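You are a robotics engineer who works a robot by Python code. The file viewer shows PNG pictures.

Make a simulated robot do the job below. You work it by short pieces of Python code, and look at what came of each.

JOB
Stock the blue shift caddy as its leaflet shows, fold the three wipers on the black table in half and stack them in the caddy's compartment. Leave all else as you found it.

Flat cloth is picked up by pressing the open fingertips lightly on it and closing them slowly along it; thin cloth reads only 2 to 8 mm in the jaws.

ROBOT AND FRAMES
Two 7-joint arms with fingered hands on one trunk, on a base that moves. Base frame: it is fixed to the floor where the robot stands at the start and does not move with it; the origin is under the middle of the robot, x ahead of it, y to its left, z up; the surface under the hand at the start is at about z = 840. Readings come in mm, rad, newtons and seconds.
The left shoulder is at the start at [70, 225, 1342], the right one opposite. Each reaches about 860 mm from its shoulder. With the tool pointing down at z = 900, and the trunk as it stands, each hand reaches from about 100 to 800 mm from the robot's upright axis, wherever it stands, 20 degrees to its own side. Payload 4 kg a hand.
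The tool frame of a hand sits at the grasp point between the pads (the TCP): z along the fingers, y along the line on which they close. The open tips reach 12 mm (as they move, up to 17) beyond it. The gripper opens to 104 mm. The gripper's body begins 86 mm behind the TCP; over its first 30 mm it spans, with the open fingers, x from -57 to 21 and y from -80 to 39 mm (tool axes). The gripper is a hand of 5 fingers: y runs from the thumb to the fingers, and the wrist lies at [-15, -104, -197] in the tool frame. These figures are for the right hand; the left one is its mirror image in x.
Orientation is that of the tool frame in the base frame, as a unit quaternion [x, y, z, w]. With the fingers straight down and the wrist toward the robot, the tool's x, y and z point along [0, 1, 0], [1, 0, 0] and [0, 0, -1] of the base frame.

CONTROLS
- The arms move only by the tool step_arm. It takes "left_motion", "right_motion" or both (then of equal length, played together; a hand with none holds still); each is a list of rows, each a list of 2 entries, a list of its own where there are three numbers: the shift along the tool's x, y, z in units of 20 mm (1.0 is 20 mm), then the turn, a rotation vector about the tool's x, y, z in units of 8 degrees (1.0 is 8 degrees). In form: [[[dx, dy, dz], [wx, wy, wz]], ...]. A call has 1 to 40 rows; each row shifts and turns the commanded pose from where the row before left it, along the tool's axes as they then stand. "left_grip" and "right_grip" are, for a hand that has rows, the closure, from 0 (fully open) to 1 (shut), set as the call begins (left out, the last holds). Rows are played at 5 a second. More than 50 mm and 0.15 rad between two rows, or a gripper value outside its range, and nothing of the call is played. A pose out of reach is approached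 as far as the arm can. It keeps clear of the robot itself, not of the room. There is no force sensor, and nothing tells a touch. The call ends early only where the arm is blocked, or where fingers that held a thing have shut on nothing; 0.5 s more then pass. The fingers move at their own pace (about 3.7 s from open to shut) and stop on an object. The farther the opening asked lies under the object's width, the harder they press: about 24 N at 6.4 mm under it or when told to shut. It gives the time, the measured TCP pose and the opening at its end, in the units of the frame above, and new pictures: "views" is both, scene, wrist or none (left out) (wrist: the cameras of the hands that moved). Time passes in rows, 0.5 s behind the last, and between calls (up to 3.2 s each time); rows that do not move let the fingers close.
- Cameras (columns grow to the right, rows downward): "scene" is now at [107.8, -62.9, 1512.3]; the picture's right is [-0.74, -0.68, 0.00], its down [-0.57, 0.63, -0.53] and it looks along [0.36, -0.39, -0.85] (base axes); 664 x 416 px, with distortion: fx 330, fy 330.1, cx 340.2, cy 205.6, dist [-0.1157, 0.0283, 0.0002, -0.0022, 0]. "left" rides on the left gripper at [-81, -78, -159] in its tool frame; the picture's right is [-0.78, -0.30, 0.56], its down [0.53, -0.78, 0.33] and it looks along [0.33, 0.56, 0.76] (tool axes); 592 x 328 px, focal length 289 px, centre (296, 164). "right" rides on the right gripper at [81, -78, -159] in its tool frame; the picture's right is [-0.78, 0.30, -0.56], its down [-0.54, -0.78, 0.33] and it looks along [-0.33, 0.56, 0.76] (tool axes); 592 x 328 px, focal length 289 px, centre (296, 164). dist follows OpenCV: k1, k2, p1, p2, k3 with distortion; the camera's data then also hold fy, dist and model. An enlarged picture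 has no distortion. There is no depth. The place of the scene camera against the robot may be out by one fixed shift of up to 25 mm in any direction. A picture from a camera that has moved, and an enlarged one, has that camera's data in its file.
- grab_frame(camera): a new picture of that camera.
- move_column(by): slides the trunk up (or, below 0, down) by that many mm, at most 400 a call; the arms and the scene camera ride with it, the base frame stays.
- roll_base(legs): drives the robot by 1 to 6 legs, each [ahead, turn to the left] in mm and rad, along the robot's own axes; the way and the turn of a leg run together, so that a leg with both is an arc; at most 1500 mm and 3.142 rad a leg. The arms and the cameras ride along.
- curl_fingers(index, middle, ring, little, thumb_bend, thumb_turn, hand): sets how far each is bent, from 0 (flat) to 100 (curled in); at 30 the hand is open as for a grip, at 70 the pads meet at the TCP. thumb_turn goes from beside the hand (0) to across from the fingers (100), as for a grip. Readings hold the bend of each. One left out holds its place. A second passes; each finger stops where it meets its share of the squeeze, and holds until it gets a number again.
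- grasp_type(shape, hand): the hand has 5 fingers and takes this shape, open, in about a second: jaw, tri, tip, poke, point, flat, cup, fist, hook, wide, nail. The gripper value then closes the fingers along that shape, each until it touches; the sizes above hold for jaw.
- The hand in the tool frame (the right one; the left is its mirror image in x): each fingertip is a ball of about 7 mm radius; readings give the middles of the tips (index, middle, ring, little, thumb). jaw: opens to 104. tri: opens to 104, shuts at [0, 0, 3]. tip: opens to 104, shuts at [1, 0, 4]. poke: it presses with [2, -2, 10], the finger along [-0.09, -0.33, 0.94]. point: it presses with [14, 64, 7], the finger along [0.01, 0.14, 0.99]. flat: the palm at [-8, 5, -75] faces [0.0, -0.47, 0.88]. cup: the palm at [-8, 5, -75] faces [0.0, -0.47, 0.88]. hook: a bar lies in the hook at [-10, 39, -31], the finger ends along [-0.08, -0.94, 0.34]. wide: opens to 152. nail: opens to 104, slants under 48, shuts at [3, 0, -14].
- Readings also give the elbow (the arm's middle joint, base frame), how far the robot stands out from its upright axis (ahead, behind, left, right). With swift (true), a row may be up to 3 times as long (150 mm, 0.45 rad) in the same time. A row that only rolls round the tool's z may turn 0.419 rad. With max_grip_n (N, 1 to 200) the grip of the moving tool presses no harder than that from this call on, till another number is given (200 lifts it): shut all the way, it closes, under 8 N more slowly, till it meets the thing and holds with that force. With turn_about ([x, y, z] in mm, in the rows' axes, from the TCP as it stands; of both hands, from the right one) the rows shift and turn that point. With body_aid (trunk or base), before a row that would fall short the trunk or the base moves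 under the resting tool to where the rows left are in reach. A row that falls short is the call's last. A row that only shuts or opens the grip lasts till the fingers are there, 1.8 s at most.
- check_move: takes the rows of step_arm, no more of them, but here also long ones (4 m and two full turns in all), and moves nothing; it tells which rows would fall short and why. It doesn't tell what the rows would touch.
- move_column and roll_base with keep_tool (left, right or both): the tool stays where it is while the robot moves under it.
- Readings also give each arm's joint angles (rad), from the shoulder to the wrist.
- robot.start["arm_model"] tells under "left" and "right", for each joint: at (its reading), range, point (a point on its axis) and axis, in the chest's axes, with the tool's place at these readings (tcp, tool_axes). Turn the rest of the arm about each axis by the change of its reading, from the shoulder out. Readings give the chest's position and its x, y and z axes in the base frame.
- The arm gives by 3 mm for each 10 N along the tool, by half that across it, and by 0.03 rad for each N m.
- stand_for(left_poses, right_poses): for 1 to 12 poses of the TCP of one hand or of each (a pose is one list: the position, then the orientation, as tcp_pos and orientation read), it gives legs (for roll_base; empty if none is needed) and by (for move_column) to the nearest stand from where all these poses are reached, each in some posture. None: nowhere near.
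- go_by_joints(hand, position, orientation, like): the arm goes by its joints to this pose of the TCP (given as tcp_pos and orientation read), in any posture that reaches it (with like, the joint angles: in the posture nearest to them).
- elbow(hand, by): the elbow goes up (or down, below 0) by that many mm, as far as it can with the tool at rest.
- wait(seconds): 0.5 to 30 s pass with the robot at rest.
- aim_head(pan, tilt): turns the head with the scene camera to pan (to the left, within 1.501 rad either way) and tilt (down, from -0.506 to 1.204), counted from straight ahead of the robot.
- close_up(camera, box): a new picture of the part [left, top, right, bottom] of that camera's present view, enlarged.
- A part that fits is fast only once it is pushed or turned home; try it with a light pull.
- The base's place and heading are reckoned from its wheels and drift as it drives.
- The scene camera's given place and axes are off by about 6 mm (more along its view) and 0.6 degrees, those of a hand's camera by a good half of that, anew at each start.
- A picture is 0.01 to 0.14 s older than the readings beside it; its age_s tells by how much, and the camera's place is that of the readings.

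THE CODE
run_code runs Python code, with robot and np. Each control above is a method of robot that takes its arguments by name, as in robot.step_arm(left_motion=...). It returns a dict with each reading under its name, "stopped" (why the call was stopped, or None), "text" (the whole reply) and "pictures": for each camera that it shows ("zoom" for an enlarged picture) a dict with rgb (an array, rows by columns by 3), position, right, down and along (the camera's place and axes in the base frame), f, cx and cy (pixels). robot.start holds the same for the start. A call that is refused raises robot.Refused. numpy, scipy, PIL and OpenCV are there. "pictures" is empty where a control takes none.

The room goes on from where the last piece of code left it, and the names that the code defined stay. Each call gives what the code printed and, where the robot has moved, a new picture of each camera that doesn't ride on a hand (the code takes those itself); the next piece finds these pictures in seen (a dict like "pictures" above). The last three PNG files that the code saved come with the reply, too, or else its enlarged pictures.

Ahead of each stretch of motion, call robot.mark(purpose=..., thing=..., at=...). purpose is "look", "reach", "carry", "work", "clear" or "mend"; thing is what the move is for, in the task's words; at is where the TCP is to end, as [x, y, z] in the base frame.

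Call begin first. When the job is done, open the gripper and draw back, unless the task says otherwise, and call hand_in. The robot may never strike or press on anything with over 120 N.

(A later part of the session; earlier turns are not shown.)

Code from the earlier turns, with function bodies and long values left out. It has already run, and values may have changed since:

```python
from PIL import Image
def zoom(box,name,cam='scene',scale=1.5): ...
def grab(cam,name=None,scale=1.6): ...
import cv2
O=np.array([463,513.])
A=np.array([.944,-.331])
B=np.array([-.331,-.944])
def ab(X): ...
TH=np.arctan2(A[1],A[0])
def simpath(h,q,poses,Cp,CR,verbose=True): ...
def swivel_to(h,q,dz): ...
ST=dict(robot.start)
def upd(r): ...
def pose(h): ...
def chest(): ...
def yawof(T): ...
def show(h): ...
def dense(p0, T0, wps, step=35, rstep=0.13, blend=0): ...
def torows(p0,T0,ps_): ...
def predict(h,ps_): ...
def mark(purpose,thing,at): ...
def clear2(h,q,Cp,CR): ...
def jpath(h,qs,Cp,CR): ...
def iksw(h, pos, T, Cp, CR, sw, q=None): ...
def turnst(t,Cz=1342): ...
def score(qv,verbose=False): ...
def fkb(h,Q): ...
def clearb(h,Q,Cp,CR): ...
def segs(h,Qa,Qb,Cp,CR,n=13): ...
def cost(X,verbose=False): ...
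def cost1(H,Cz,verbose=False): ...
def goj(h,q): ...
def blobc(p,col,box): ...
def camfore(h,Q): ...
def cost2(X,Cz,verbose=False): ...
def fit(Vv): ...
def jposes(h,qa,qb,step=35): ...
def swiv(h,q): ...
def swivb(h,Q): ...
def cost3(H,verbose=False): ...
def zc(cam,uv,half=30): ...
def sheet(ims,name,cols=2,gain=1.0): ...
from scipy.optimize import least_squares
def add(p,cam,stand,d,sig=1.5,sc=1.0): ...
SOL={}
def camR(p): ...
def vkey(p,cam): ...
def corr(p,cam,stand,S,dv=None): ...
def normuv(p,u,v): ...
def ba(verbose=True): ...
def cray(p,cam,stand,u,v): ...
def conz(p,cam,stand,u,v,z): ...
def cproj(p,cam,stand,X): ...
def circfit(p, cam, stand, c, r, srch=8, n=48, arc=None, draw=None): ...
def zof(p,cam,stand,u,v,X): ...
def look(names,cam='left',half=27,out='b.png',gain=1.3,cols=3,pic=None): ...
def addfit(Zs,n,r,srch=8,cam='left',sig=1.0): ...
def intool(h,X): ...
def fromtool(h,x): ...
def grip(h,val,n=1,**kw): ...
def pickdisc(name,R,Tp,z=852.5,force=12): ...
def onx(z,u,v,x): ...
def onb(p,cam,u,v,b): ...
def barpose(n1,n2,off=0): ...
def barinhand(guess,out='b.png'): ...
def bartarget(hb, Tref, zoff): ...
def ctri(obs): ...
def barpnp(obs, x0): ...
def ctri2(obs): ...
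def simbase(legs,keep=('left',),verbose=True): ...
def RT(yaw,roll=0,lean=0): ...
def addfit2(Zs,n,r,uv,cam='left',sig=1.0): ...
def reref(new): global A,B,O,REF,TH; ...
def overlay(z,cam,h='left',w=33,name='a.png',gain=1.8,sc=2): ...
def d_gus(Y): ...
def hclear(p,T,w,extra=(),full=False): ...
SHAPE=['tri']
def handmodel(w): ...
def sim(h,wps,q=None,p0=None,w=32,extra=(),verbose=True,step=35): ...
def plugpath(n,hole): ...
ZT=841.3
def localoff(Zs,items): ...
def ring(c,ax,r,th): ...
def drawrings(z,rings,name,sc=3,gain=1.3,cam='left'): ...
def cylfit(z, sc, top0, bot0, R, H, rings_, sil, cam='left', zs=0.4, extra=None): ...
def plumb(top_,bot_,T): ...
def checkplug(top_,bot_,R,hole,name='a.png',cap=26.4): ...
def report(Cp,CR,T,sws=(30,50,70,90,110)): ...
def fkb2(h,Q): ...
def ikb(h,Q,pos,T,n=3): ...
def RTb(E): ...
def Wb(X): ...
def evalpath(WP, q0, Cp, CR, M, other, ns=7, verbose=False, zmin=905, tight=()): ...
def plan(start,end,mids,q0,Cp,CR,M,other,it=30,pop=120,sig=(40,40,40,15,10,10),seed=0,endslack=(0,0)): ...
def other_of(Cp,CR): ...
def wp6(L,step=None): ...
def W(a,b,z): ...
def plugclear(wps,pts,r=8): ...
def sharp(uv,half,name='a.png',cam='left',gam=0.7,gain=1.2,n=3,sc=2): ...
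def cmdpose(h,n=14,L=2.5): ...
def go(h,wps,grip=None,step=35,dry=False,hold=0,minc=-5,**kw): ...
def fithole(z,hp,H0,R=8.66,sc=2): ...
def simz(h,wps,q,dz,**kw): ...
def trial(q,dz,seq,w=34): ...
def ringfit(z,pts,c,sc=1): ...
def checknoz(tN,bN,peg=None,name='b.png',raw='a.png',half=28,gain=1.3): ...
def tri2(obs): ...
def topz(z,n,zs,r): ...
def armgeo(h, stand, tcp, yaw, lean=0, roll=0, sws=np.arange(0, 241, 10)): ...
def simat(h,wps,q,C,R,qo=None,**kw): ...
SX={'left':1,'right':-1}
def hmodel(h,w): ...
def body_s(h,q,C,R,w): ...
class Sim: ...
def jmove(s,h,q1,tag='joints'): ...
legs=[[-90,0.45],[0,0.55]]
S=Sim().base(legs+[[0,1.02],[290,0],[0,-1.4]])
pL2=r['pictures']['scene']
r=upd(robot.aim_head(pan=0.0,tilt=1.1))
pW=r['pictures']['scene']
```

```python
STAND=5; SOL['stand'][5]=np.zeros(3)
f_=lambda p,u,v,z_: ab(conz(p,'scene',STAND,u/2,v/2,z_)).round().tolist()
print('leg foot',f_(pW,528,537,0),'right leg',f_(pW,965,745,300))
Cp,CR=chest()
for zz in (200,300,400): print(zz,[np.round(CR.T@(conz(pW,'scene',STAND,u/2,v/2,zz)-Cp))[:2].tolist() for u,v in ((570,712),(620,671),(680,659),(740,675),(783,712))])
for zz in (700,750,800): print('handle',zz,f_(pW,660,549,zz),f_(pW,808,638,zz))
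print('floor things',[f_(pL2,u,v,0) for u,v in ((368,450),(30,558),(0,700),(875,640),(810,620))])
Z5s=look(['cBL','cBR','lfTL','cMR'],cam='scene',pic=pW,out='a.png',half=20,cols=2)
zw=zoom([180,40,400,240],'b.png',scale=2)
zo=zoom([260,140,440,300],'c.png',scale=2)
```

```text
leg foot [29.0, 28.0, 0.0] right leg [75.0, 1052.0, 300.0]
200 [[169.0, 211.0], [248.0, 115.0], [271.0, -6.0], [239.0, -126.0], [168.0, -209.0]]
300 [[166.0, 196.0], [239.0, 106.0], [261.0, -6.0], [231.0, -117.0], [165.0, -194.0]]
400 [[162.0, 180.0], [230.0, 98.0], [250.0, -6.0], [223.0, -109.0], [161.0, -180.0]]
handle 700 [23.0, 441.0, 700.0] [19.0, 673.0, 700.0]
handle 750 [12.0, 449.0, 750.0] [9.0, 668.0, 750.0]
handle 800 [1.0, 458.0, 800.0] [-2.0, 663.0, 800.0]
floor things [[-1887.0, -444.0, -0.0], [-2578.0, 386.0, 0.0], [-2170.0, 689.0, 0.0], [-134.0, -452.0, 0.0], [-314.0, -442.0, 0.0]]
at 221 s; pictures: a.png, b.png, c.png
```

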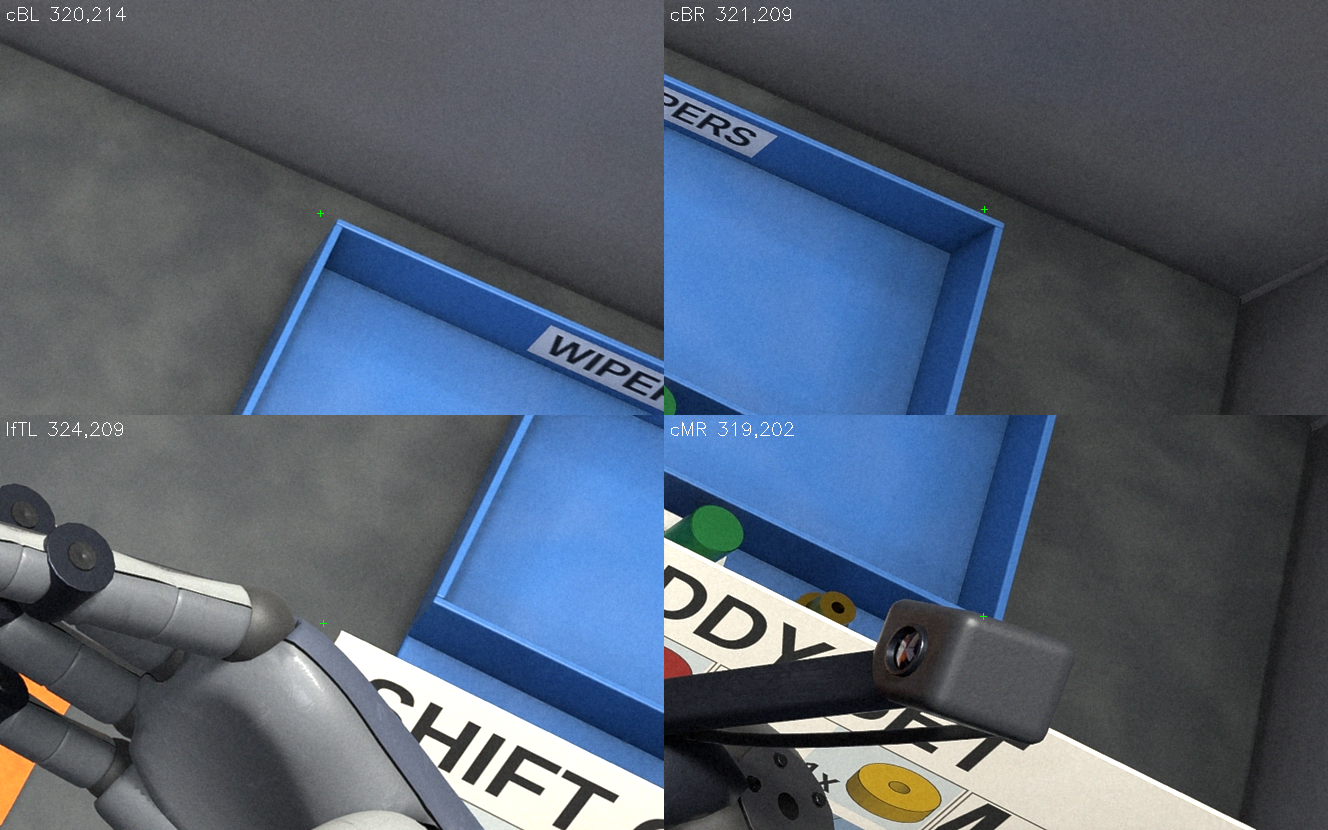

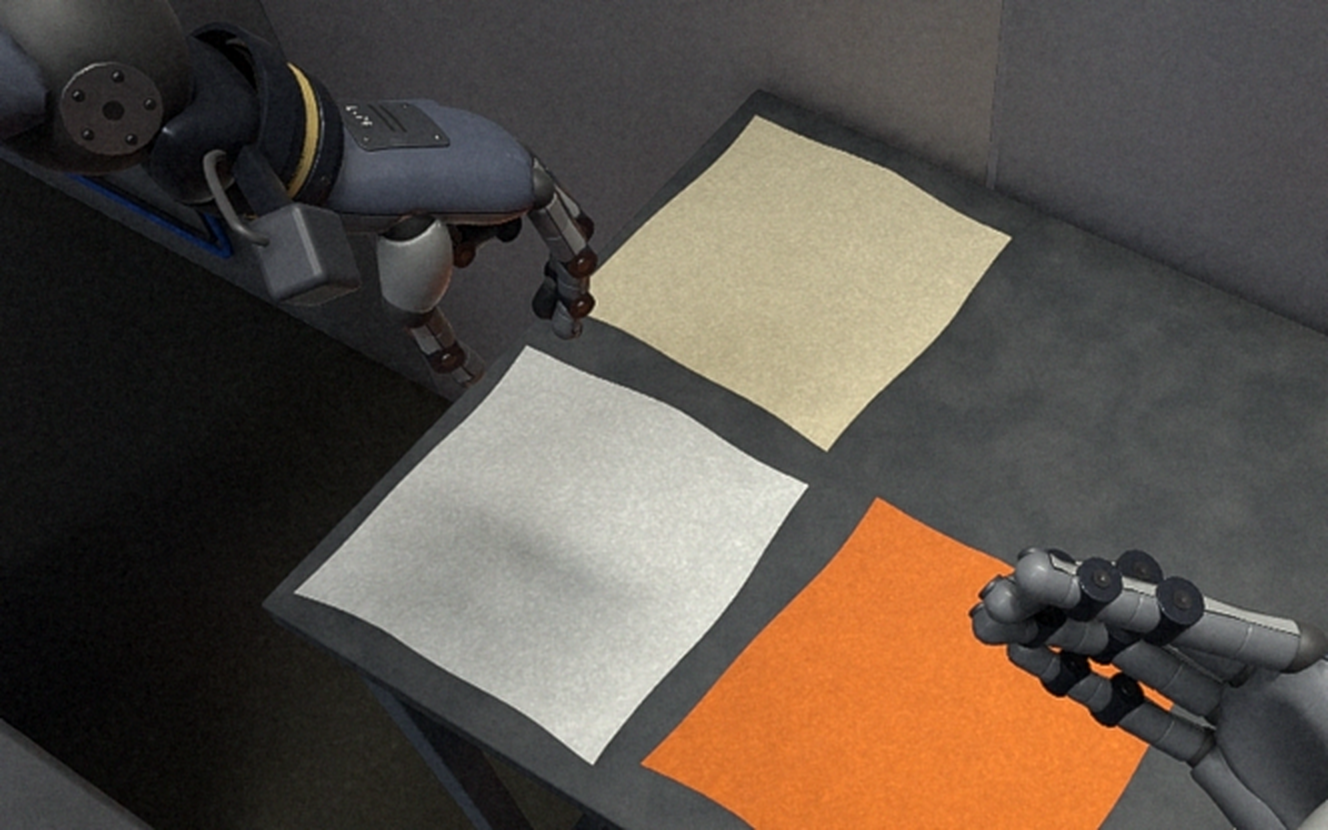

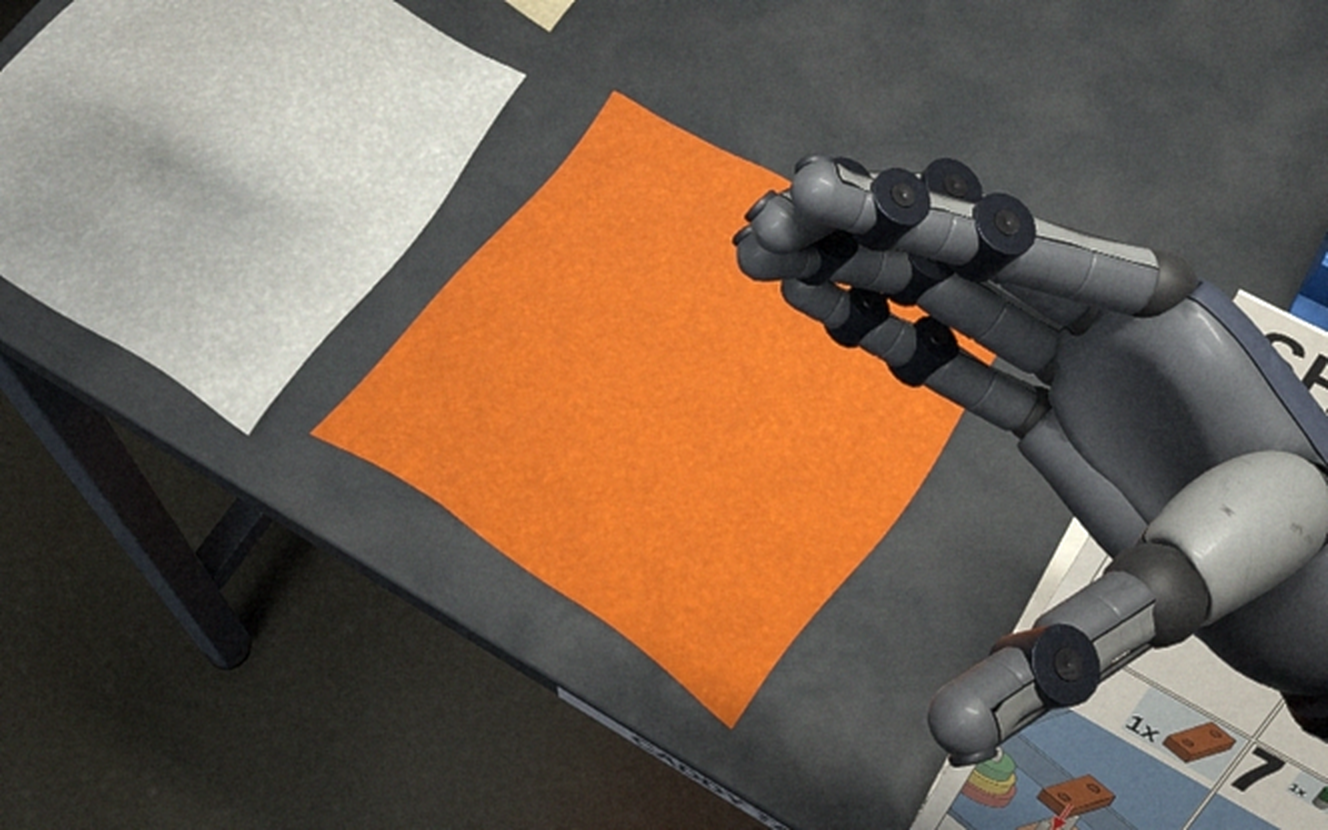

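```python
def reloc(obs,verbose=True):
    # obs: (picture, camera, name, u, v); moves the map into the present odometry
    def f(x):
        SOL['stand'][STAND]=x
        return np.r_[np.concatenate([(cproj(p,cam,STAND,SOL['P'][n])[0]-[u,v])/p['f']*np.linalg.norm(SOL['P'][n]-p['position']) for p,cam,n,u,v in obs]),x/[30,30,40]]
    rr=least_squares(f,np.zeros(3),x_scale=1,diff_step=None,loss='soft_l1'); SOL['stand'][STAND]=rr.x
    print('reloc',np.round(rr.x,1).tolist(),'res mm',np.round(rr.fun[:-3],1).tolist())
    reref(STAND); SOL['stand'][STAND]=np.zeros(3)
reloc([(Z5s['cBL'],'scene','cBL',339,220),(Z5s['cBR'],'scene','cBR',340,224),(Z5s['lfTL'],'scene','lfTL',342,217),(Z5s['lfTL'],'scene','cML',435,187)])
print(ab(chest()[0]),np.degrees(ST['robot x, y, heading'][2]-TH))
def topview(p,cam,a0,a1,b0,b1,z_=842.5,sc=2):
    aa,bb=np.meshgrid(np.arange(a1,a0,-1/sc),np.arange(b0,b1,1/sc),indexing='ij')
    X=np.c_[O+(aa.ravel()[:,None]*A+bb.ravel()[:,None]*B)/(A@A),np.full(aa.size,z_)]
    uv=cproj(p,cam,STAND,X).reshape(*aa.shape,2).astype('float32')
    return cv2.remap(np.asarray(p['rgb']).astype('float32'),uv[...,0],uv[...,1],cv2.INTER_CUBIC).clip(0,255).astype('uint8')
def grid(im,a0,a1,b0,b1,sc=2,st=50):
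    im=np.ascontiguousarray(im)
    for a_ in range(int(np.ceil(a0/st))*st,int(a1),st):
        cv2.putText(im,str(a_),(2,int((a1-a_)*sc)-2),0,0.4,(0,255,0),1)
        for b_ in range(int(np.ceil(b0/st))*st,int(b1),st): cv2.drawMarker(im,(int((b_-b0)*sc),int((a1-a_)*sc)),(0,255,0),cv2.MARKER_CROSS,7,1)
    for b_ in range(int(np.ceil(b0/st))*st,int(b1),st): cv2.putText(im,str(b_),(int((b_-b0)*sc)+2,12),0,0.4,(0,255,0),1)
    return im
zz=zoom([170,40,450,300],'a.png')
Image.fromarray(grid(topview(zz,'scene',-30,610,-30,640),-30,610,-30,640)).save('a.png')
g_=lambda p,u,v,z_=842.5: ab(conz(p,'scene',STAND,u/2,v/2,z_)).round(1).tolist()
print('white',[g_(zw,*c) for c in ((295,593),(527,346),(808,486),(594,764))])
print('beige',[g_(zw,*c) for c in ((754,116),(1011,238),(828,451))])
print('orange',[g_(zo,*c) for c in ((311,434),(614,91),(733,728))])
print('table',[g_(zw,*c,ZT) for c in ((263,603),(760,90))])
```

```text
reloc [-0.2, 0.7, 11.7] res mm [0.2, 1.1, -0.2, -0.3, 0.0, -0.3, 0.0, -0.0]
[-279.7  647.3 1439.7] 31.474893735323548
white [[13.9, 15.0, 842.5], [266.5, 13.4, 842.5], [269.1, 262.6, 842.5], [18.5, 263.3, 842.5]]
beige [[562.7, 19.5, 842.5], [553.2, 269.9, 842.5], [302.2, 258.2, 842.5]]
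orange [[34.2, 288.8, 842.5], [286.1, 309.0, 842.5], [16.4, 537.0, 842.5]]
table [[-2.9, 1.2, 841.3], [593.1, 5.1, 841.3]]
at 221 s; pictures: a.png
```

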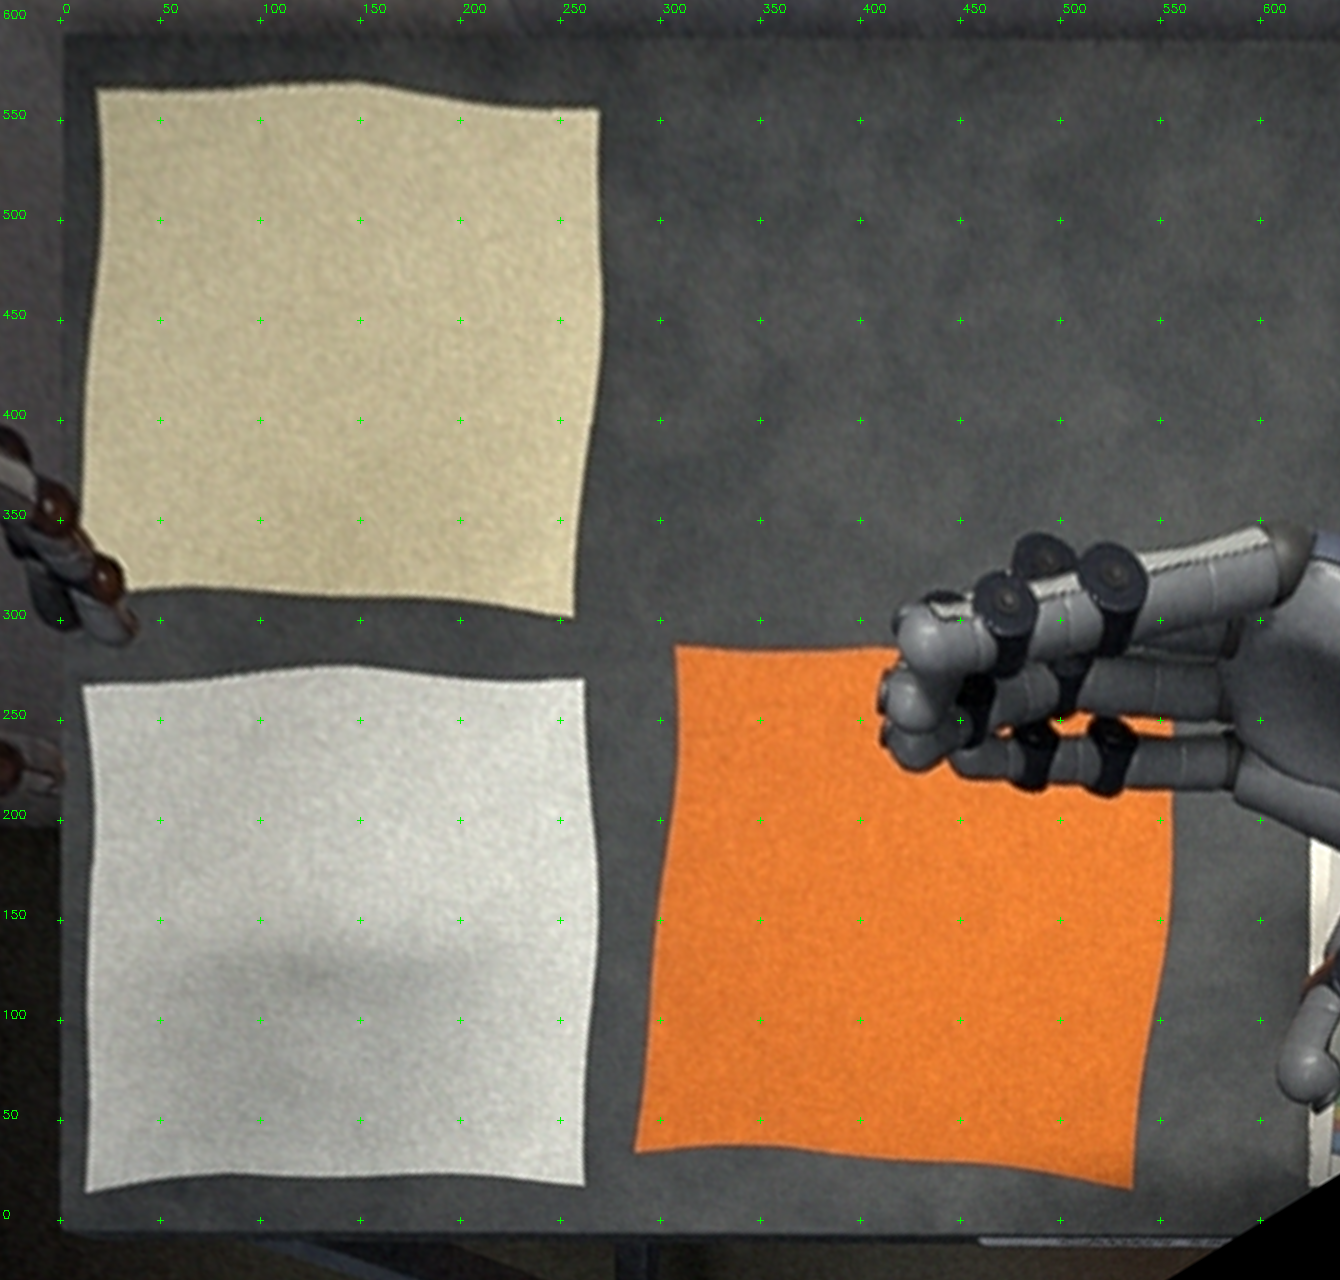

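```python
def planlegs(S,a1,b1,psi1,back=False):
    # turn, straight, turn
    P0=ab(S.C); th=np.arctan2(S.R[1,0],S.R[0,0])-TH; d=np.array([a1-P0[0],-(b1-P0[1])]); hd=np.arctan2(d[1],d[0]); L=np.linalg.norm(d)
    if back: hd+=np.pi; L=-L
    wrap=lambda x:(x+np.pi)%(2*np.pi)-np.pi
    return [[0,float(wrap(hd-th))],[float(L),0],[0,float(wrap(np.radians(psi1)-hd))]]
S0=Sim(); S0.v=False; legs=planlegs(S0,-285,290,5); print(legs); S0.base(legs); S0.w={'left':50,'right':50}
S0.arms(wp6([[143,42,1000,0,8,0]]))
for sw in (80,95,110):
    q1,e=iksw('right',W(144,241,1000),RT(0,-8,0),S0.C,S0.R,sw,q=np.array([1.4,0.4,-2,1.9,0.3,-1,1])); print('=== sw',sw,'e %.1f'%e)
    S=Sim(S0).joints('right',q1).arms(wp6([[143,42,853,0,8,0],[190,44,1075,0,8,0]]),wp6([[144,241,853,0,-8,0],[190,239,1075,0,-8,0]]))
    S.w={'left':5,'right':5}; S.v=False; S.base(planlegs(S,-285,600,30,back=True)); S.v=True; S.base([[127,-0.7]])
    S.arms(wp6([[420,560,1075,-10,8,0],[505,733,1010,-20,8,0],[505,733,965,-20,8,0],[470,733,940,-20,8,0],[410,733,890,-20,8,0]]),wp6([[420,755,1075,-10,-4,0],[505,928,1010,-20,0,0],[505,928,965,-20,0,0],[470,928,940,-20,0,0],[410,928,890,-20,0,0]]))
```

```text
r [190, 239, 1075] y-0 leaf/wall/oth/body/lim/sv/q6 [117, 345, 28, 147, 59, 46, 28] sw 83 [1.19, 0.38, -1.72, 1.92, 0.47, -1.42, 1.83]
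leg | stand [-162.0, 579.0, 1440.0] -10 err 0
    l [360, 465, 1075] y-15 leaf/wall/oth/body/lim/sv/q6 [194, 183, 28, 247, 47, 31, 87] sw 101 [1.32, 1.04, -1.85, 2.05, 0.55, -0.83, 1.42]
    r [309, 653, 1075] y-15 leaf/wall/oth/body/lim/sv/q6 [83, 93, 28, 196, 59, 48, 28] sw 83 [1.19, 0.38, -1.72, 1.92, 0.47, -1.42, 1.83]
arms0 | stand [-162.0, 579.0, 1440.0] -10 err 0
    l [420, 560, 1075] y-10 leaf/wall/oth/body/lim/sv/q6 [186, 125, 21, 249, 49, 32, 75] sw 96 [1.32, 0.69, -1.79, 1.77, 0.63, -0.95, 1.51]
    r [420, 755, 1075] y-10 leaf/wall/oth/body/lim/sv/q6 [103, 61, 21, 205, 62, 38, 33] sw 92 [1.3, 0.49, -1.71, 1.58, 0.67, -1.05, 1.42]
arms1 | stand [-162.0, 579.0, 1440.0] -10 err 0
    l [505, 733, 1010] y-20 leaf/wall/oth/body/lim/sv/q6 [193, 36, 22, 231, 45, 18, 77] sw 95 [1.23, 0.04, -1.79, 0.81, 0.98, -0.63, 1.02]
    r [505, 928, 1010] y-20 leaf/wall/oth/body/lim/sv/q6 [140, 46, 22, 264, 84, 22, 68] sw 98 [1.23, 0.44, -1.72, 0.93, 0.87, -0.73, 1.08]
arms2 | stand [-162.0, 579.0, 1440.0] -10 err 0
    l [505, 733, 965] y-20 leaf/wall/oth/body/lim/sv/q6 [161, 36, 31, 214, 36, 12, 110] sw 93 [1.14, -0.04, -1.79, 0.6, 1.03, -0.53, 0.91]
    r [505, 928, 965] y-20 leaf/wall/oth/body/lim/sv/q6 [110, 46, 31, 258, 72, 17, 100] sw 98 [1.15, 0.36, -1.73, 0.76, 0.88, -0.63, 1.05]
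arms3 | stand [-162.0, 579.0, 1440.0] -10 err 0
    l [470, 733, 940] y-20 leaf/wall/oth/body/lim/sv/q6 [139, 48, 31, 210, 38, 14, 116] sw 94 [1.11, 0.01, -1.84, 0.76, 0.81, -0.54, 1.17]
    r [470, 928, 940] y-20 leaf/wall/oth/body/lim/sv/q6 [84, 58, 31, 259, 78, 19, 106] sw 100 [1.11, 0.45, -1.75, 0.92, 0.72, -0.64, 1.23]
arms4 | stand [-162.0, 579.0, 1440.0] -10 err 0
    l [410, 733, 890] y-20 leaf/wall/oth/body/lim/sv/q6 [85, 86, 31, 190, 42, 18, 111] sw 91 [1.0, 0.04, -1.86, 0.88, 0.51, -0.59, 1.45]
    r [410, 928, 890] y-20 leaf/wall/oth/body/lim/sv/q6 [26, 55, 31, 253, 81, 22, 106] sw 100 [1.0, 0.54, -1.76, 1.07, 0.47, -0.64, 1.46]
=== sw 95 e 0.0
joints dev 240 sink 5 | stand [-285.0, 290.0, 1440.0] 5 err 0
    l [143, 42, 1000] y0 leaf/wall/oth/body/lim/sv/q6 [518, 392, 20, 213, 49, 32, 91] sw 102 [1.07, 1.05, -1.84, 2.03, 0.23, -0.79, 1.58]
    r [144, 241, 1000] y-0 leaf/wall/oth/body/lim/sv/q6 [117, 391, 20, 35, 24, 39, 37] sw 95 [1.23, 0.28, -2.05, 1.89, 0.37, -1.33, 2.15]
arms0 | stand [-285.0, 290.0, 1440.0] 5 err 0
    l [143, 42, 853] y0 leaf/wall/oth/body/lim/sv/q6 [504, 392, 32, 211, 53, 29, 94] sw 104 [0.76, 0.82, -1.79, 1.56, -0.11, -0.58, 1.81]
    r [144, 241, 853] y-0 leaf/wall/oth/body/lim/sv/q6 [134, 391, 32, 157, 41, 44, 39] sw 95 [0.96, 0.16, -2.15, 1.43, 0.15, -1.08, 2.24]
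arms1 | stand [-285.0, 290.0, 1440.0] 5 err 0
    l [190, 44, 1075] y0 leaf/wall/oth/body/lim/sv/q6 [504, 345, 28, 214, 47, 30, 87] sw 101 [1.32, 1.04, -1.85, 2.05, 0.55, -0.83, 1.42]
    r [190, 239, 1075] y-0 leaf/wall/oth/body/lim/sv/q6 [136, 345, 28, 162, 42, 44, 39] sw 98 [1.41, 0.33, -1.96, 1.92, 0.57, -1.31, 2.03]
leg | stand [-162.0, 579.0, 1440.0] -10 err 0
    l [360, 465, 1075] y-15 leaf/wall/oth/body/lim/sv/q6 [194, 183, 28, 247, 47, 31, 87] sw 101 [1.32, 1.04, -1.85, 2.05, 0.55, -0.83, 1.42]
    r [309, 653, 1075] y-15 leaf/wall/oth/body/lim/sv/q6 [83, 106, 28, 205, 59, 44, 39] sw 98 [1.41, 0.33, -1.96, 1.92, 0.57, -1.31, 2.03]
arms0 | stand [-162.0, 579.0, 1440.0] -10 err 0
    l [420, 560, 1075] y-10 leaf/wall/oth/body/lim/sv/q6 [186, 125, 21, 249, 49, 32, 75] sw 96 [1.32, 0.69, -1.79, 1.77, 0.63, -0.95, 1.51]
    r [420, 755, 1075] y-10 leaf/wall/oth/body/lim/sv/q6 [103, 72, 21, 214, 57, 33, 44] sw 107 [1.5, 0.44, -2.0, 1.58, 0.75, -0.92, 1.6]
arms1 | stand [-162.0, 579.0, 1440.0] -10 err 0
    l [505, 733, 1010] y-20 leaf/wall/oth/body/lim/sv/q6 [193, 36, 22, 231, 45, 18, 77] sw 95 [1.23, 0.04, -1.79, 0.81, 0.98, -0.63, 1.02]
    r [505, 928, 1010] y-20 leaf/wall/oth/body/lim/sv/q6 [159, 46, 22, 269, 52, 19, 81] sw 115 [1.36, 0.4, -2.04, 0.93, 1.04, -0.62, 1.2]
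arms2 | stand [-162.0, 579.0, 1440.0] -10 err 0
    l [505, 733, 965] y-20 leaf/wall/oth/body/lim/sv/q6 [161, 36, 31, 214, 36, 12, 110] sw 93 [1.14, -0.04, -1.79, 0.6, 1.03, -0.53, 0.91]
    r [505, 928, 965] y-20 leaf/wall/oth/body/lim/sv/q6 [127, 46, 31, 263, 52, 15, 111] sw 115 [1.26, 0.33, -2.04, 0.76, 1.05, -0.54, 1.17]
arms3 | stand [-162.0, 579.0, 1440.0] -10 err 0
    l [470, 733, 940] y-20 leaf/wall/oth/body/lim/sv/q6 [139, 48, 31, 210, 38, 14, 116] sw 94 [1.11, 0.01, -1.84, 0.76, 0.81, -0.54, 1.17]
    r [470, 928, 940] y-20 leaf/wall/oth/body/lim/sv/q6 [102, 58, 31, 265, 49, 16, 116] sw 117 [1.24, 0.4, -2.07, 0.92, 0.84, -0.54, 1.4]
arms4 | stand [-162.0, 579.0, 1440.0] -10 err 0
    l [410, 733, 890] y-20 leaf/wall/oth/body/lim/sv/q6 [85, 86, 31, 190, 42, 18, 111] sw 91 [1.0, 0.04, -1.86, 0.88, 0.51, -0.59, 1.45]
    r [410, 928, 890] y-20 leaf/wall/oth/body/lim/sv/q6 [41, 62, 31, 261, 49, 19, 112] sw 115 [1.14, 0.49, -2.06, 1.07, 0.52, -0.58, 1.67]
=== sw 110 e 0.0
joints dev 275 sink 7 | stand [-285.0, 290.0, 1440.0] 5 err 0
    l [143, 42, 1000] y0 leaf/wall/oth/body/lim/sv/q6 [518, 392, 20, 213, 49, 32, 91] sw 102 [1.07, 1.05, -1.84, 2.03, 0.23, -0.79, 1.58]
    r [144, 241, 1000] y-0 leaf/wall/oth/body/lim/sv/q6 [127, 391, 20, 17, 24, 38, 45] sw 110 [1.41, 0.17, -2.25, 1.89, 0.45, -1.25, 2.36]
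arms0 | stand [-285.0, 290.0, 1440.0] 5 err 0
    l [143, 42, 853] y0 leaf/wall/oth/body/lim/sv/q6 [504, 392, 32, 211, 53, 29, 94] sw 104 [0.76, 0.82, -1.79, 1.56, -0.11, -0.58, 1.81]
    r [144, 241, 853] y-0 leaf/wall/oth/body/lim/sv/q6 [166, 391, 32, 159, 20, 42, 47] sw 109 [1.09, 0.06, -2.36, 1.43, 0.25, -1.04, 2.43]
arms1 | stand [-285.0, 290.0, 1440.0] 5 err 0
    l [190, 44, 1075] y0 leaf/wall/oth/body/lim/sv/q6 [504, 345, 28, 214, 47, 30, 87] sw 101 [1.32, 1.04, -1.85, 2.05, 0.55, -0.83, 1.42]
    r [190, 239, 1075] y-0 leaf/wall/oth/body/lim/sv/q6 [171, 345, 28, 163, 22, 41, 53] sw 114 [1.6, 0.22, -2.18, 1.92, 0.65, -1.17, 2.23]
leg | stand [-162.0, 579.0, 1440.0] -10 err 0
    l [360, 465, 1075] y-15 leaf/wall/oth/body/lim/sv/q6 [194, 183, 28, 247, 47, 31, 87] sw 101 [1.32, 1.04, -1.85, 2.05, 0.55, -0.83, 1.42]
    r [309, 653, 1075] y-15 leaf/wall/oth/body/lim/sv/q6 [83, 134, 28, 205, 39, 41, 53] sw 114 [1.6, 0.22, -2.18, 1.92, 0.65, -1.17, 2.23]
arms0 | stand [-162.0, 579.0, 1440.0] -10 err 0
    l [420, 560, 1075] y-10 leaf/wall/oth/body/lim/sv/q6 [186, 125, 21, 249, 49, 32, 75] sw 96 [1.32, 0.69, -1.79, 1.77, 0.63, -0.95, 1.51]
    r [420, 755, 1075] y-10 leaf/wall/oth/body/lim/sv/q6 [103, 100, 21, 219, 29, 29, 58] sw 123 [1.68, 0.33, -2.27, 1.58, 0.82, -0.77, 1.8]
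arms1 | stand [-162.0, 579.0, 1440.0] -10 err 0
    l [505, 733, 1010] y-20 leaf/wall/oth/body/lim/sv/q6 [193, 36, 22, 231, 45, 18, 77] sw 95 [1.23, 0.04, -1.79, 0.81, 0.98, -0.63, 1.02]
    r [505, 928, 1010] y-20 leaf/wall/oth/body/lim/sv/q6 [175, 46, 22, 264, 20, 15, 95] sw 133 [1.48, 0.32, -2.36, 0.93, 1.21, -0.49, 1.32]
arms2 | stand [-162.0, 579.0, 1440.0] -10 err 0
    l [505, 733, 965] y-20 leaf/wall/oth/body/lim/sv/q6 [161, 36, 31, 214, 36, 12, 110] sw 93 [1.14, -0.04, -1.79, 0.6, 1.03, -0.53, 0.91]
    r [505, 928, 965] y-20 leaf/wall/oth/body/lim/sv/q6 [140, 46, 31, 265, 20, 12, 123] sw 133 [1.35, 0.26, -2.36, 0.76, 1.25, -0.43, 1.27]
arms3 | stand [-162.0, 579.0, 1440.0] -10 err 0
    l [470, 733, 940] y-20 leaf/wall/oth/body/lim/sv/q6 [139, 48, 31, 210, 38, 14, 116] sw 94 [1.11, 0.01, -1.84, 0.76, 0.81, -0.54, 1.17]
    r [470, 928, 940] y-20 leaf/wall/oth/body/lim/sv/q6 [115, 58, 31, 266, 17, 12, 127] sw 135 [1.36, 0.32, -2.4, 0.92, 0.95, -0.43, 1.59]
arms4 | stand [-162.0, 579.0, 1440.0] -10 err 0
    l [410, 733, 890] y-20 leaf/wall/oth/body/lim/sv/q6 [85, 86, 31, 190, 42, 18, 111] sw 91 [1.0, 0.04, -1.86, 0.88, 0.51, -0.59, 1.45]
    r [410, 928, 890] y-20 leaf/wall/oth/body/lim/sv/q6 [53, 79, 31, 263, 17, 16, 119] sw 131 [1.25, 0.42, -2.34, 1.07, 0.55, -0.51, 1.9]
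at 221 s; pictures: none, as the robot has not moved
```

```python
out=[]
for tgt in ((120,330,1150),(140,380,1150),(140,300,1100),(160,350,1200),(160,420,1200)):
  for lean in (30,50,70):
    for sw in (75,90):
        q1,e=iksw('right',W(*tgt),RT(10,0,lean),S0.C,S0.R,sw,q=np.array([1.0,0.6,-1.6,1.9,0.8,-1,1]))
        S=Sim(S0); S.v=False; q0=S.q['right'].copy(); P_=[]
        for t in np.linspace(0,1,20): S.q['right']=q0+t*(q1-q0); S.acc(); P_.append(S.pose('right')[0])
        P_=np.array(P_); u=P_[-1]-P_[0]; L_=np.linalg.norm(u); u/=L_; tt=np.clip((P_-P_[0])@u,0,L_); dv=np.linalg.norm(P_-P_[0]-tt[:,None]*u,axis=1).max(); m=S.m['right'].round().astype(int).tolist(); S.reset()
        S.arms(None,wp6([[144,241,900,0,-8,0]]))
        out.append((round(dv),tgt,lean,sw,round(e,1),m,np.round(q1,2).tolist(),swiv('right',S.q['right']),S.log[-1][1].round().astype(int).tolist()))
for x in sorted(out)[:14]: print(x)
```

```text
(151, (160, 420, 1200), 30, 75, np.float64(22.4), [189, 289, 118, 79, 0, 34, 37], [0.63, 1.04, -1.22, 2.51, -0.22, -1.33, 1.39], 47, [145, 299, 76, 97, 3, 36, 31])
(162, (160, 350, 1200), 30, 75, np.float64(0.1), [150, 357, 91, 60, 0, 37, 4], [0.98, 0.76, -1.57, 2.51, -0.19, -1.66, 1.5], 62, [120, 364, 67, 89, 4, 39, 5])
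(162, (160, 420, 1200), 30, 90, np.float64(22.4), [179, 289, 97, 65, 0, 35, 32], [1.12, 1.06, -1.74, 2.51, -0.21, -1.38, 1.64], 70, [114, 300, 76, 107, 3, 37, 24])
(170, (160, 350, 1200), 30, 90, np.float64(0.1), [134, 370, 90, 43, 0, 37, 0], [1.3, 0.73, -1.89, 2.51, -0.1, -1.7, 1.76], 79, [115, 378, 67, 89, 4, 38, 1])
(182, (140, 380, 1150), 30, 75, np.float64(0.1), [179, 323, 104, 54, 2, 37, 17], [0.79, 0.89, -1.61, 2.49, -0.42, -1.53, 1.55], 59, [126, 333, 76, 69, 7, 39, 17])
(194, (140, 380, 1150), 30, 90, np.float64(0.1), [151, 339, 103, 34, 2, 36, 7], [1.15, 0.83, -1.99, 2.49, -0.35, -1.63, 1.78], 77, [114, 350, 76, 69, 7, 38, 8])
(194, (160, 420, 1200), 50, 75, np.float64(0.2), [179, 282, 128, 69, 2, 34, 42], [0.39, 1.06, -1.29, 2.49, -0.9, -1.28, 1.6], 43, [154, 292, 78, 63, 5, 35, 35])
(197, (120, 330, 1150), 30, 75, np.float64(0.1), [134, 392, 102, 32, 5, 39, -9], [0.98, 0.64, -1.85, 2.46, -0.37, -1.79, 1.66], 69, [114, 391, 70, 54, 10, 41, -6])
(203, (160, 350, 1200), 50, 75, np.float64(0.1), [157, 354, 96, 55, 9, 38, 6], [0.87, 0.77, -1.78, 2.43, -0.8, -1.64, 1.61], 63, [121, 362, 73, 59, 12, 41, 6])
(203, (160, 420, 1200), 50, 90, np.float64(0.1), [186, 286, 108, 57, 2, 36, 22], [0.88, 1.06, -1.82, 2.49, -0.87, -1.48, 1.76], 65, [118, 297, 78, 63, 5, 37, 17])
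(208, (140, 300, 1100), 30, 75, np.float64(0.1), [124, 416, 87, 41, 24, 40, 0], [0.95, 0.54, -1.88, 2.25, -0.39, -1.7, 1.73], 70, [114, 391, 69, 77, 31, 47, 3])
(210, (120, 330, 1150), 30, 90, np.float64(0.1), [119, 421, 105, 12, 5, 39, -16], [1.24, 0.54, -2.1, 2.46, -0.24, -1.86, 1.91], 84, [120, 391, 70, 54, 10, 41, -13])
(210, (160, 350, 1200), 50, 90, np.float64(0.1), [134, 379, 97, 37, 9, 40, -11], [1.16, 0.68, -2.09, 2.43, -0.7, -1.81, 1.8], 77, [114, 387, 73, 59, 12, 41, -11])
(219, (140, 380, 1150), 50, 75, np.float64(0.1), [184, 326, 109, 37, 16, 38, 15], [0.69, 0.87, -1.79, 2.36, -1.0, -1.55, 1.72], 60, [126, 336, 79, 39, 19, 42, 15])
at 221 s; pictures: none, as the robot has not moved
```

```python
def jtest(S0,q1,h='right'):
    S=Sim(S0); S.v=False; q0=S.q[h].copy(); P_=[]
    for t in np.linspace(0,1,20): S.q[h]=q0+t*(q1-q0); S.acc(); P_.append(S.pose(h)[0])
    P_=np.array(P_); u=P_[-1]-P_[0]; L_=np.linalg.norm(u); u/=L_; tt=np.clip((P_-P_[0])@u,0,L_); dv=np.linalg.norm(P_-P_[0]-tt[:,None]*u,axis=1).max(); m=S.m[h].round().astype(int).tolist(); S.reset()
    return S,round(dv),round(min(P_[0,2],P_[-1,2])-P_[:,2].min()),m
out=[]
for tgt in ((200,420,1050),(250,420,1100),(300,400,1150),(200,480,1050),(250,480,1100),(150,450,1000)):
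  for lean in (0,20,40):
    for sw in (95,):
        q1,e=iksw('right',W(*tgt),RT(15,0,lean),S0.C,S0.R,sw,q=np.array([1.0,0.6,-1.6,1.9,0.8,-1,1]))
        S,dv,sk,m=jtest(S0,q1)
        S.arms(None,wp6([[144,241,900,0,-8,0]]))
        out.append((dv,sk,tgt,lean,sw,round(e,1),m,np.round(q1,2).tolist(),swiv('right',S.q['right']),S.log[-1][1].round().astype(int).tolist()))
for x in sorted(out)[:10]: print(x)
qf,e=iksw('right',W(144,241,1000),RT(0,-8,0),S0.C,S0.R,97,q=np.array([1.4,0.4,-2,1.9,0.3,-1,1]))
for dq in ([0,0,0,0,0,0,0],[0,0.3,0,-0.3,0,0,0],[0,0.4,0,-0.5,0,0.2,0]):
    qm=(S0.q['right']+qf)/2+dq; S,dv,sk,m=jtest(S0,qm); S2,dv2,sk2,m2=jtest(S,qf); print(dq,ab(S.pose('right')[0]).round(),dv,sk,m,dv2,sk2,m2)
```

```text
(157, 24, (250, 480, 1100), 0, 95, np.float64(0.2), [137, 284, 74, 79, 24, 33, 68], [1.25, 1.08, -1.65, 2.01, 0.69, -0.92, 1.07], 67, [115, 290, 81, 132, 49, 34, 49])
(162, 12, (200, 480, 1050), 0, 95, np.float64(0.2), [103, 279, 86, 78, 24, 33, 68], [1.02, 1.11, -1.6, 2.09, 0.45, -0.92, 1.2], 62, [111, 288, 81, 124, 43, 35, 49])
(167, 23, (250, 420, 1100), 0, 95, np.float64(0.1), [151, 284, 52, 74, 24, 35, 68], [1.32, 0.91, -1.74, 2.0, 0.64, -1.01, 1.23], 72, [113, 291, 79, 139, 51, 37, 49])
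(167, 41, (250, 480, 1100), 20, 95, np.float64(0.2), [114, 268, 93, 80, 24, 31, 68], [0.95, 1.17, -1.53, 2.12, 0.0, -0.81, 1.46], 60, [119, 276, 81, 122, 39, 33, 48])
(168, 38, (300, 400, 1150), 0, 95, np.float64(0.1), [137, 234, 35, 73, 24, 35, 68], [1.46, 0.81, -1.72, 1.86, 0.85, -1.02, 1.12], 75, [114, 243, 75, 143, 61, 36, 49])
(170, 31, (200, 480, 1050), 20, 95, np.float64(0.2), [87, 266, 111, 80, 24, 31, 68], [0.64, 1.17, -1.42, 2.15, -0.26, -0.83, 1.56], 53, [99, 275, 81, 108, 38, 33, 49])
(176, 12, (200, 420, 1050), 0, 95, np.float64(0.1), [157, 318, 63, 71, 24, 35, 67], [1.17, 0.93, -1.78, 2.08, 0.41, -1.03, 1.38], 71, [113, 329, 81, 137, 45, 38, 49])
(176, 55, (300, 400, 1150), 20, 95, np.float64(0.1), [152, 249, 48, 73, 24, 34, 68], [1.33, 0.91, -1.75, 2.03, 0.22, -0.96, 1.49], 74, [113, 257, 77, 141, 48, 38, 47])
(179, 6, (150, 450, 1000), 0, 95, np.float64(0.2), [119, 295, 86, 73, 24, 34, 68], [0.92, 1.02, -1.71, 2.12, 0.18, -0.99, 1.42], 64, [119, 308, 81, 127, 42, 38, 49])
(179, 41, (250, 420, 1100), 20, 95, np.float64(0.1), [161, 299, 71, 73, 24, 34, 68], [1.14, 0.99, -1.75, 2.12, -0.01, -0.98, 1.58], 70, [114, 305, 81, 137, 40, 39, 47])
[0, 0, 0, 0, 0, 0, 0] [-116.  118. 1182.] 52 0 [169, 466, 61, 34, 24, 39, 53] 83 5 [118, 391, 20, 35, 43, 39, 38]
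[0, 0.3, 0, -0.3, 0, 0, 0] [-22. 250. 987.] 86 0 [144, 406, 83, 66, 24, 39, 53] 31 16 [114, 391, 25, 118, 49, 39, 38]
[0, 0.4, 0, -0.5, 0, 0.2, 0] [ 49. 320. 911.] 102 0 [91, 377, 94, 75, 24, 33, 68] 47 0 [91, 377, 31, 159, 49, 33, 38]
at 221 s; pictures: none, as the robot has not moved
```

```python
SHAPE[0]='jaw'
mark('reach','white wiper',W(143,42,853))
upd(robot.grasp_type(shape='jaw',hand='left'))
Cp,CR=chest(); pQ,TQ=S0.pose('left'); pl=Cp+CR@(S0.R.T@(pQ-S0.C)); Tl=CR@S0.R.T@TQ
print(ab(pl))
CMD={'left':None,'right':None}
S=Sim().arms([(pl,Tl)]); legs=planlegs(S,-285,290,5); S.base(legs)
r=go('left',[(pl,Tl,30)],grip=1-52/104,minc=20)
r=upd(robot.roll_base(legs=legs)); show('left'); show('right'); CMD={'left':None,'right':None}
pW=r['pictures']['scene']
for n,c in {'tFL':(-2.9,1.2,ZT),'tBL':(593.1,5.1,ZT),'wNL':(13.9,15,842.5),'wFL':(266.5,13.4,842.5),'wFR':(269.1,262.6,842.5),'wNR':(18.5,263.3,842.5),'bFL':(562.7,19.5,842.5),'bFR':(553.2,269.9,842.5),'bNR':(302.2,258.2,842.5),'oNL':(34.2,288.8,842.5),'oFL':(286.1,309,842.5),'oNR':(16.4,537,842.5)}.items(): SOL['P'][n]=W(*c)
Zq=look(['cBL','cML','lfTL','bFR','oFL','oNR'],cam='scene',pic=pW,out='a.png',half=22,cols=3,gain=1.1)
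```

```text
[  -7.5  234.4 1000. ]
arms0 | stand [-280.0, 647.0, 1440.0] 32 err 0
    l [-7, 234, 1000] y27 leaf/wall/oth/body/lim/sv/q6 [356, 425, 181, 213, 38, 14, 91] sw 102 [1.07, 1.05, -1.84, 2.03, 0.23, -0.79, 1.58]
    r [-17, 564, 1266] y44 leaf/wall/oth/body/lim/sv/q6 [100, 110, 181, 81, 24, 44, 68] sw 23 [-0.6, 0.22, 0.02, 2.27, 2.12, -1.02, 0.03]
leg | stand [-280.0, 647.0, 1440.0] 91 err 0
    l [-496, 203, 1000] y86 leaf/wall/oth/body/lim/sv/q6 [376, 479, 182, 213, 49, 32, 91] sw 102 [1.07, 1.05, -1.84, 2.03, 0.23, -0.79, 1.58]
    r [-218, 379, 1267] y104 leaf/wall/oth/body/lim/sv/q6 [84, 115, 182, 81, 24, 44, 68] sw 23 [-0.6, 0.22, 0.02, 2.27, 2.12, -1.02, 0.03]
leg | stand [-285.0, 290.0, 1440.0] 91 err 0
    l [-501, -155, 1000] y86 leaf/wall/oth/body/lim/sv/q6 [643, 503, 182, 213, 49, 32, 91] sw 102 [1.07, 1.05, -1.84, 2.03, 0.23, -0.79, 1.58]
    r [-223, 22, 1267] y104 leaf/wall/oth/body/lim/sv/q6 [89, 347, 182, 81, 24, 44, 68] sw 23 [-0.6, 0.22, 0.02, 2.27, 2.12, -1.02, 0.03]
leg | stand [-285.0, 290.0, 1440.0] 5 err 0
    l [143, 42, 1000] y0 leaf/wall/oth/body/lim/sv/q6 [518, 378, 182, 213, 49, 32, 91] sw 102 [1.07, 1.05, -1.84, 2.03, 0.23, -0.79, 1.58]
    r [-13, 332, 1267] y18 leaf/wall/oth/body/lim/sv/q6 [188, 459, 182, 81, 24, 44, 68] sw 23 [-0.6, 0.22, 0.02, 2.27, 2.12, -1.02, 0.03]
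predict left 6 rows; leaflet (354, 'cam') wall (448, 'fing') err 0 elbow [-350.  101. 1347.] [1.06, 1.05, -1.84, 2.03, 0.23, -0.79, 1.58]
left abz [  -8.2  235.  1000.5] yaw 26.6 tilt 8.2 w 51.5 q [1.03, 1.06, -1.78, 2.04, 0.25, -0.8, 1.55] ((354, 'cam'), (557, 'fing'), array([-356.,  103., 1340.])) chest z 1436.0
meas-cmd [-0.9, -0.3, 0.5]
left abz [ 148.5   49.4 1000.1] yaw -0.7 tilt 8.0 w 51.5 q [1.03, 1.06, -1.78, 2.04, 0.26, -0.8, 1.54] ((508, 'cam'), (396, 'fing'), array([-100., -227., 1340.])) chest z 1435.9
right abz [ -11.7  338.3 1266.1] yaw 17.3 tilt 110.7 w 103.7 q [-0.6, 0.22, 0.02, 2.28, 2.12, -1.02, 0.04] ((189, 'fore'), (458, 'upper'), array([-355.,  596., 1159.])) chest z 1435.9
at 232 s; pictures: scene, a.png
```

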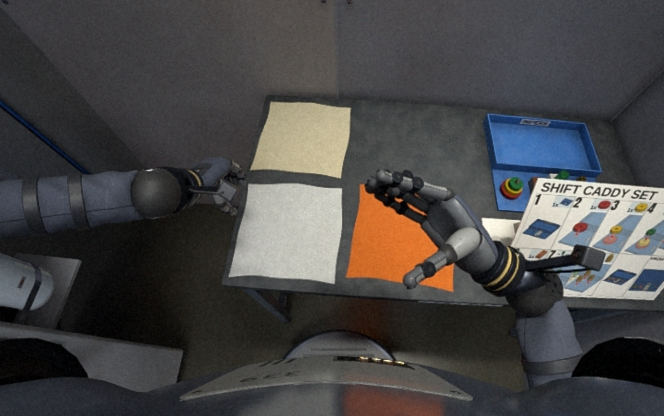

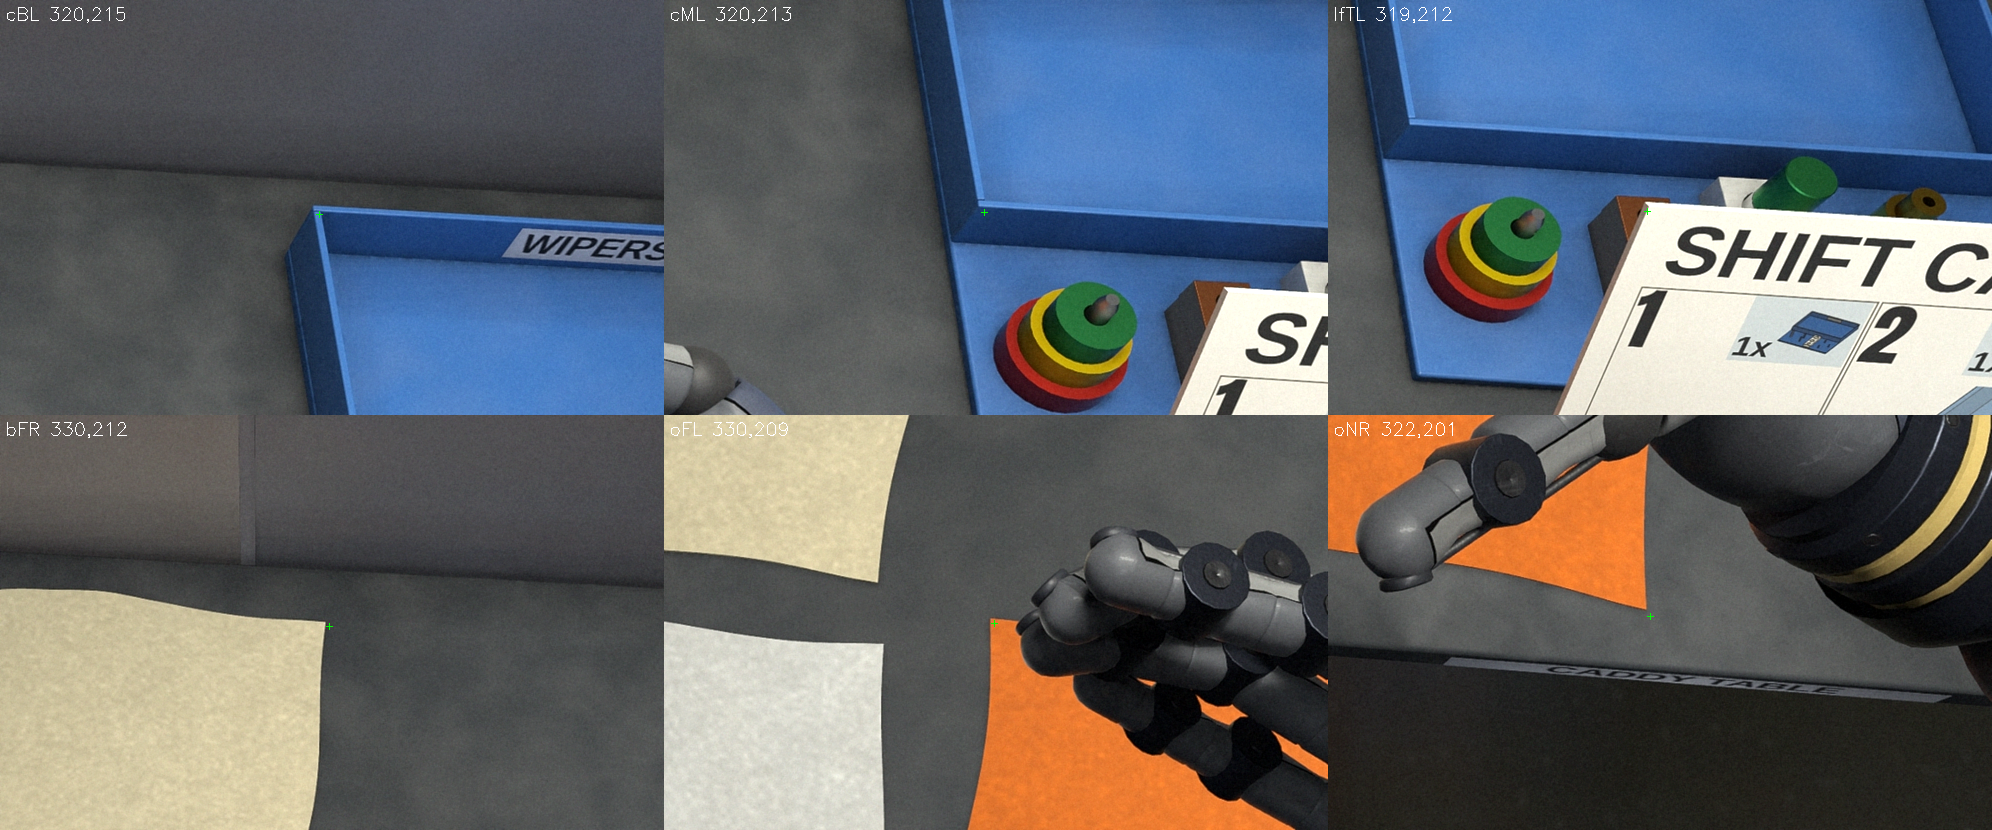

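```python
reloc([(Zq[n],'scene',n,*uv) for n,uv in {'cBL':(314,206),'cML':(315,206),'lfTL':(318,203),'bFR':(325,207),'oFL':(327,203),'oNR':(318,194)}.items()])
S0=Sim(); S0.w={'left':52,'right':104}
qf,e=iksw('right',W(144,245,1000),RT(0,-8,0),S0.C,S0.R,97,q=np.array([1.4,0.4,-2,1.9,0.3,-1,1]))
qm=(S0.q['right']+qf)/2+[0.12,0.3,0,-0.3,0,0,0]; S,dv,sk,m=jtest(S0,qm); S2,dv2,sk2,m2=jtest(S,qf); print(ab(S.pose('right')[0]).round(),dv,sk,m,dv2,sk2,m2,qm,qf)
zz=zoom([200,80,470,310],'a.png')
Image.fromarray(grid(topview(zz,'scene',-30,610,-30,640),-30,610,-30,640)).save('a.png')
pl_=grab('left','b.png',2)
Image.fromarray(grid(topview(pl_,'left',-30,400,-30,400),-30,400,-30,400)).save('c.png')
```

```text
reloc [-3.5, 1.6, -3.5] res mm [0.1, 1.6, 0.2, -0.1, -1.9, -0.3, 0.2, 0.5, -0.2, 0.1, 0.8, -0.7]
[  32.  249. 1015.] 87 0 [130, 404, 51, 70, 23, 39, 53] 34 16 [115, 377, 22, 149, 49, 39, 38] [ 0.5  0.5 -1.   1.8  1.3 -1.2  1.1] [ 1.3  0.3 -2.1  1.9  0.4 -1.3  2.2]
at 232 s; pictures: a.png, b.png, c.png
```

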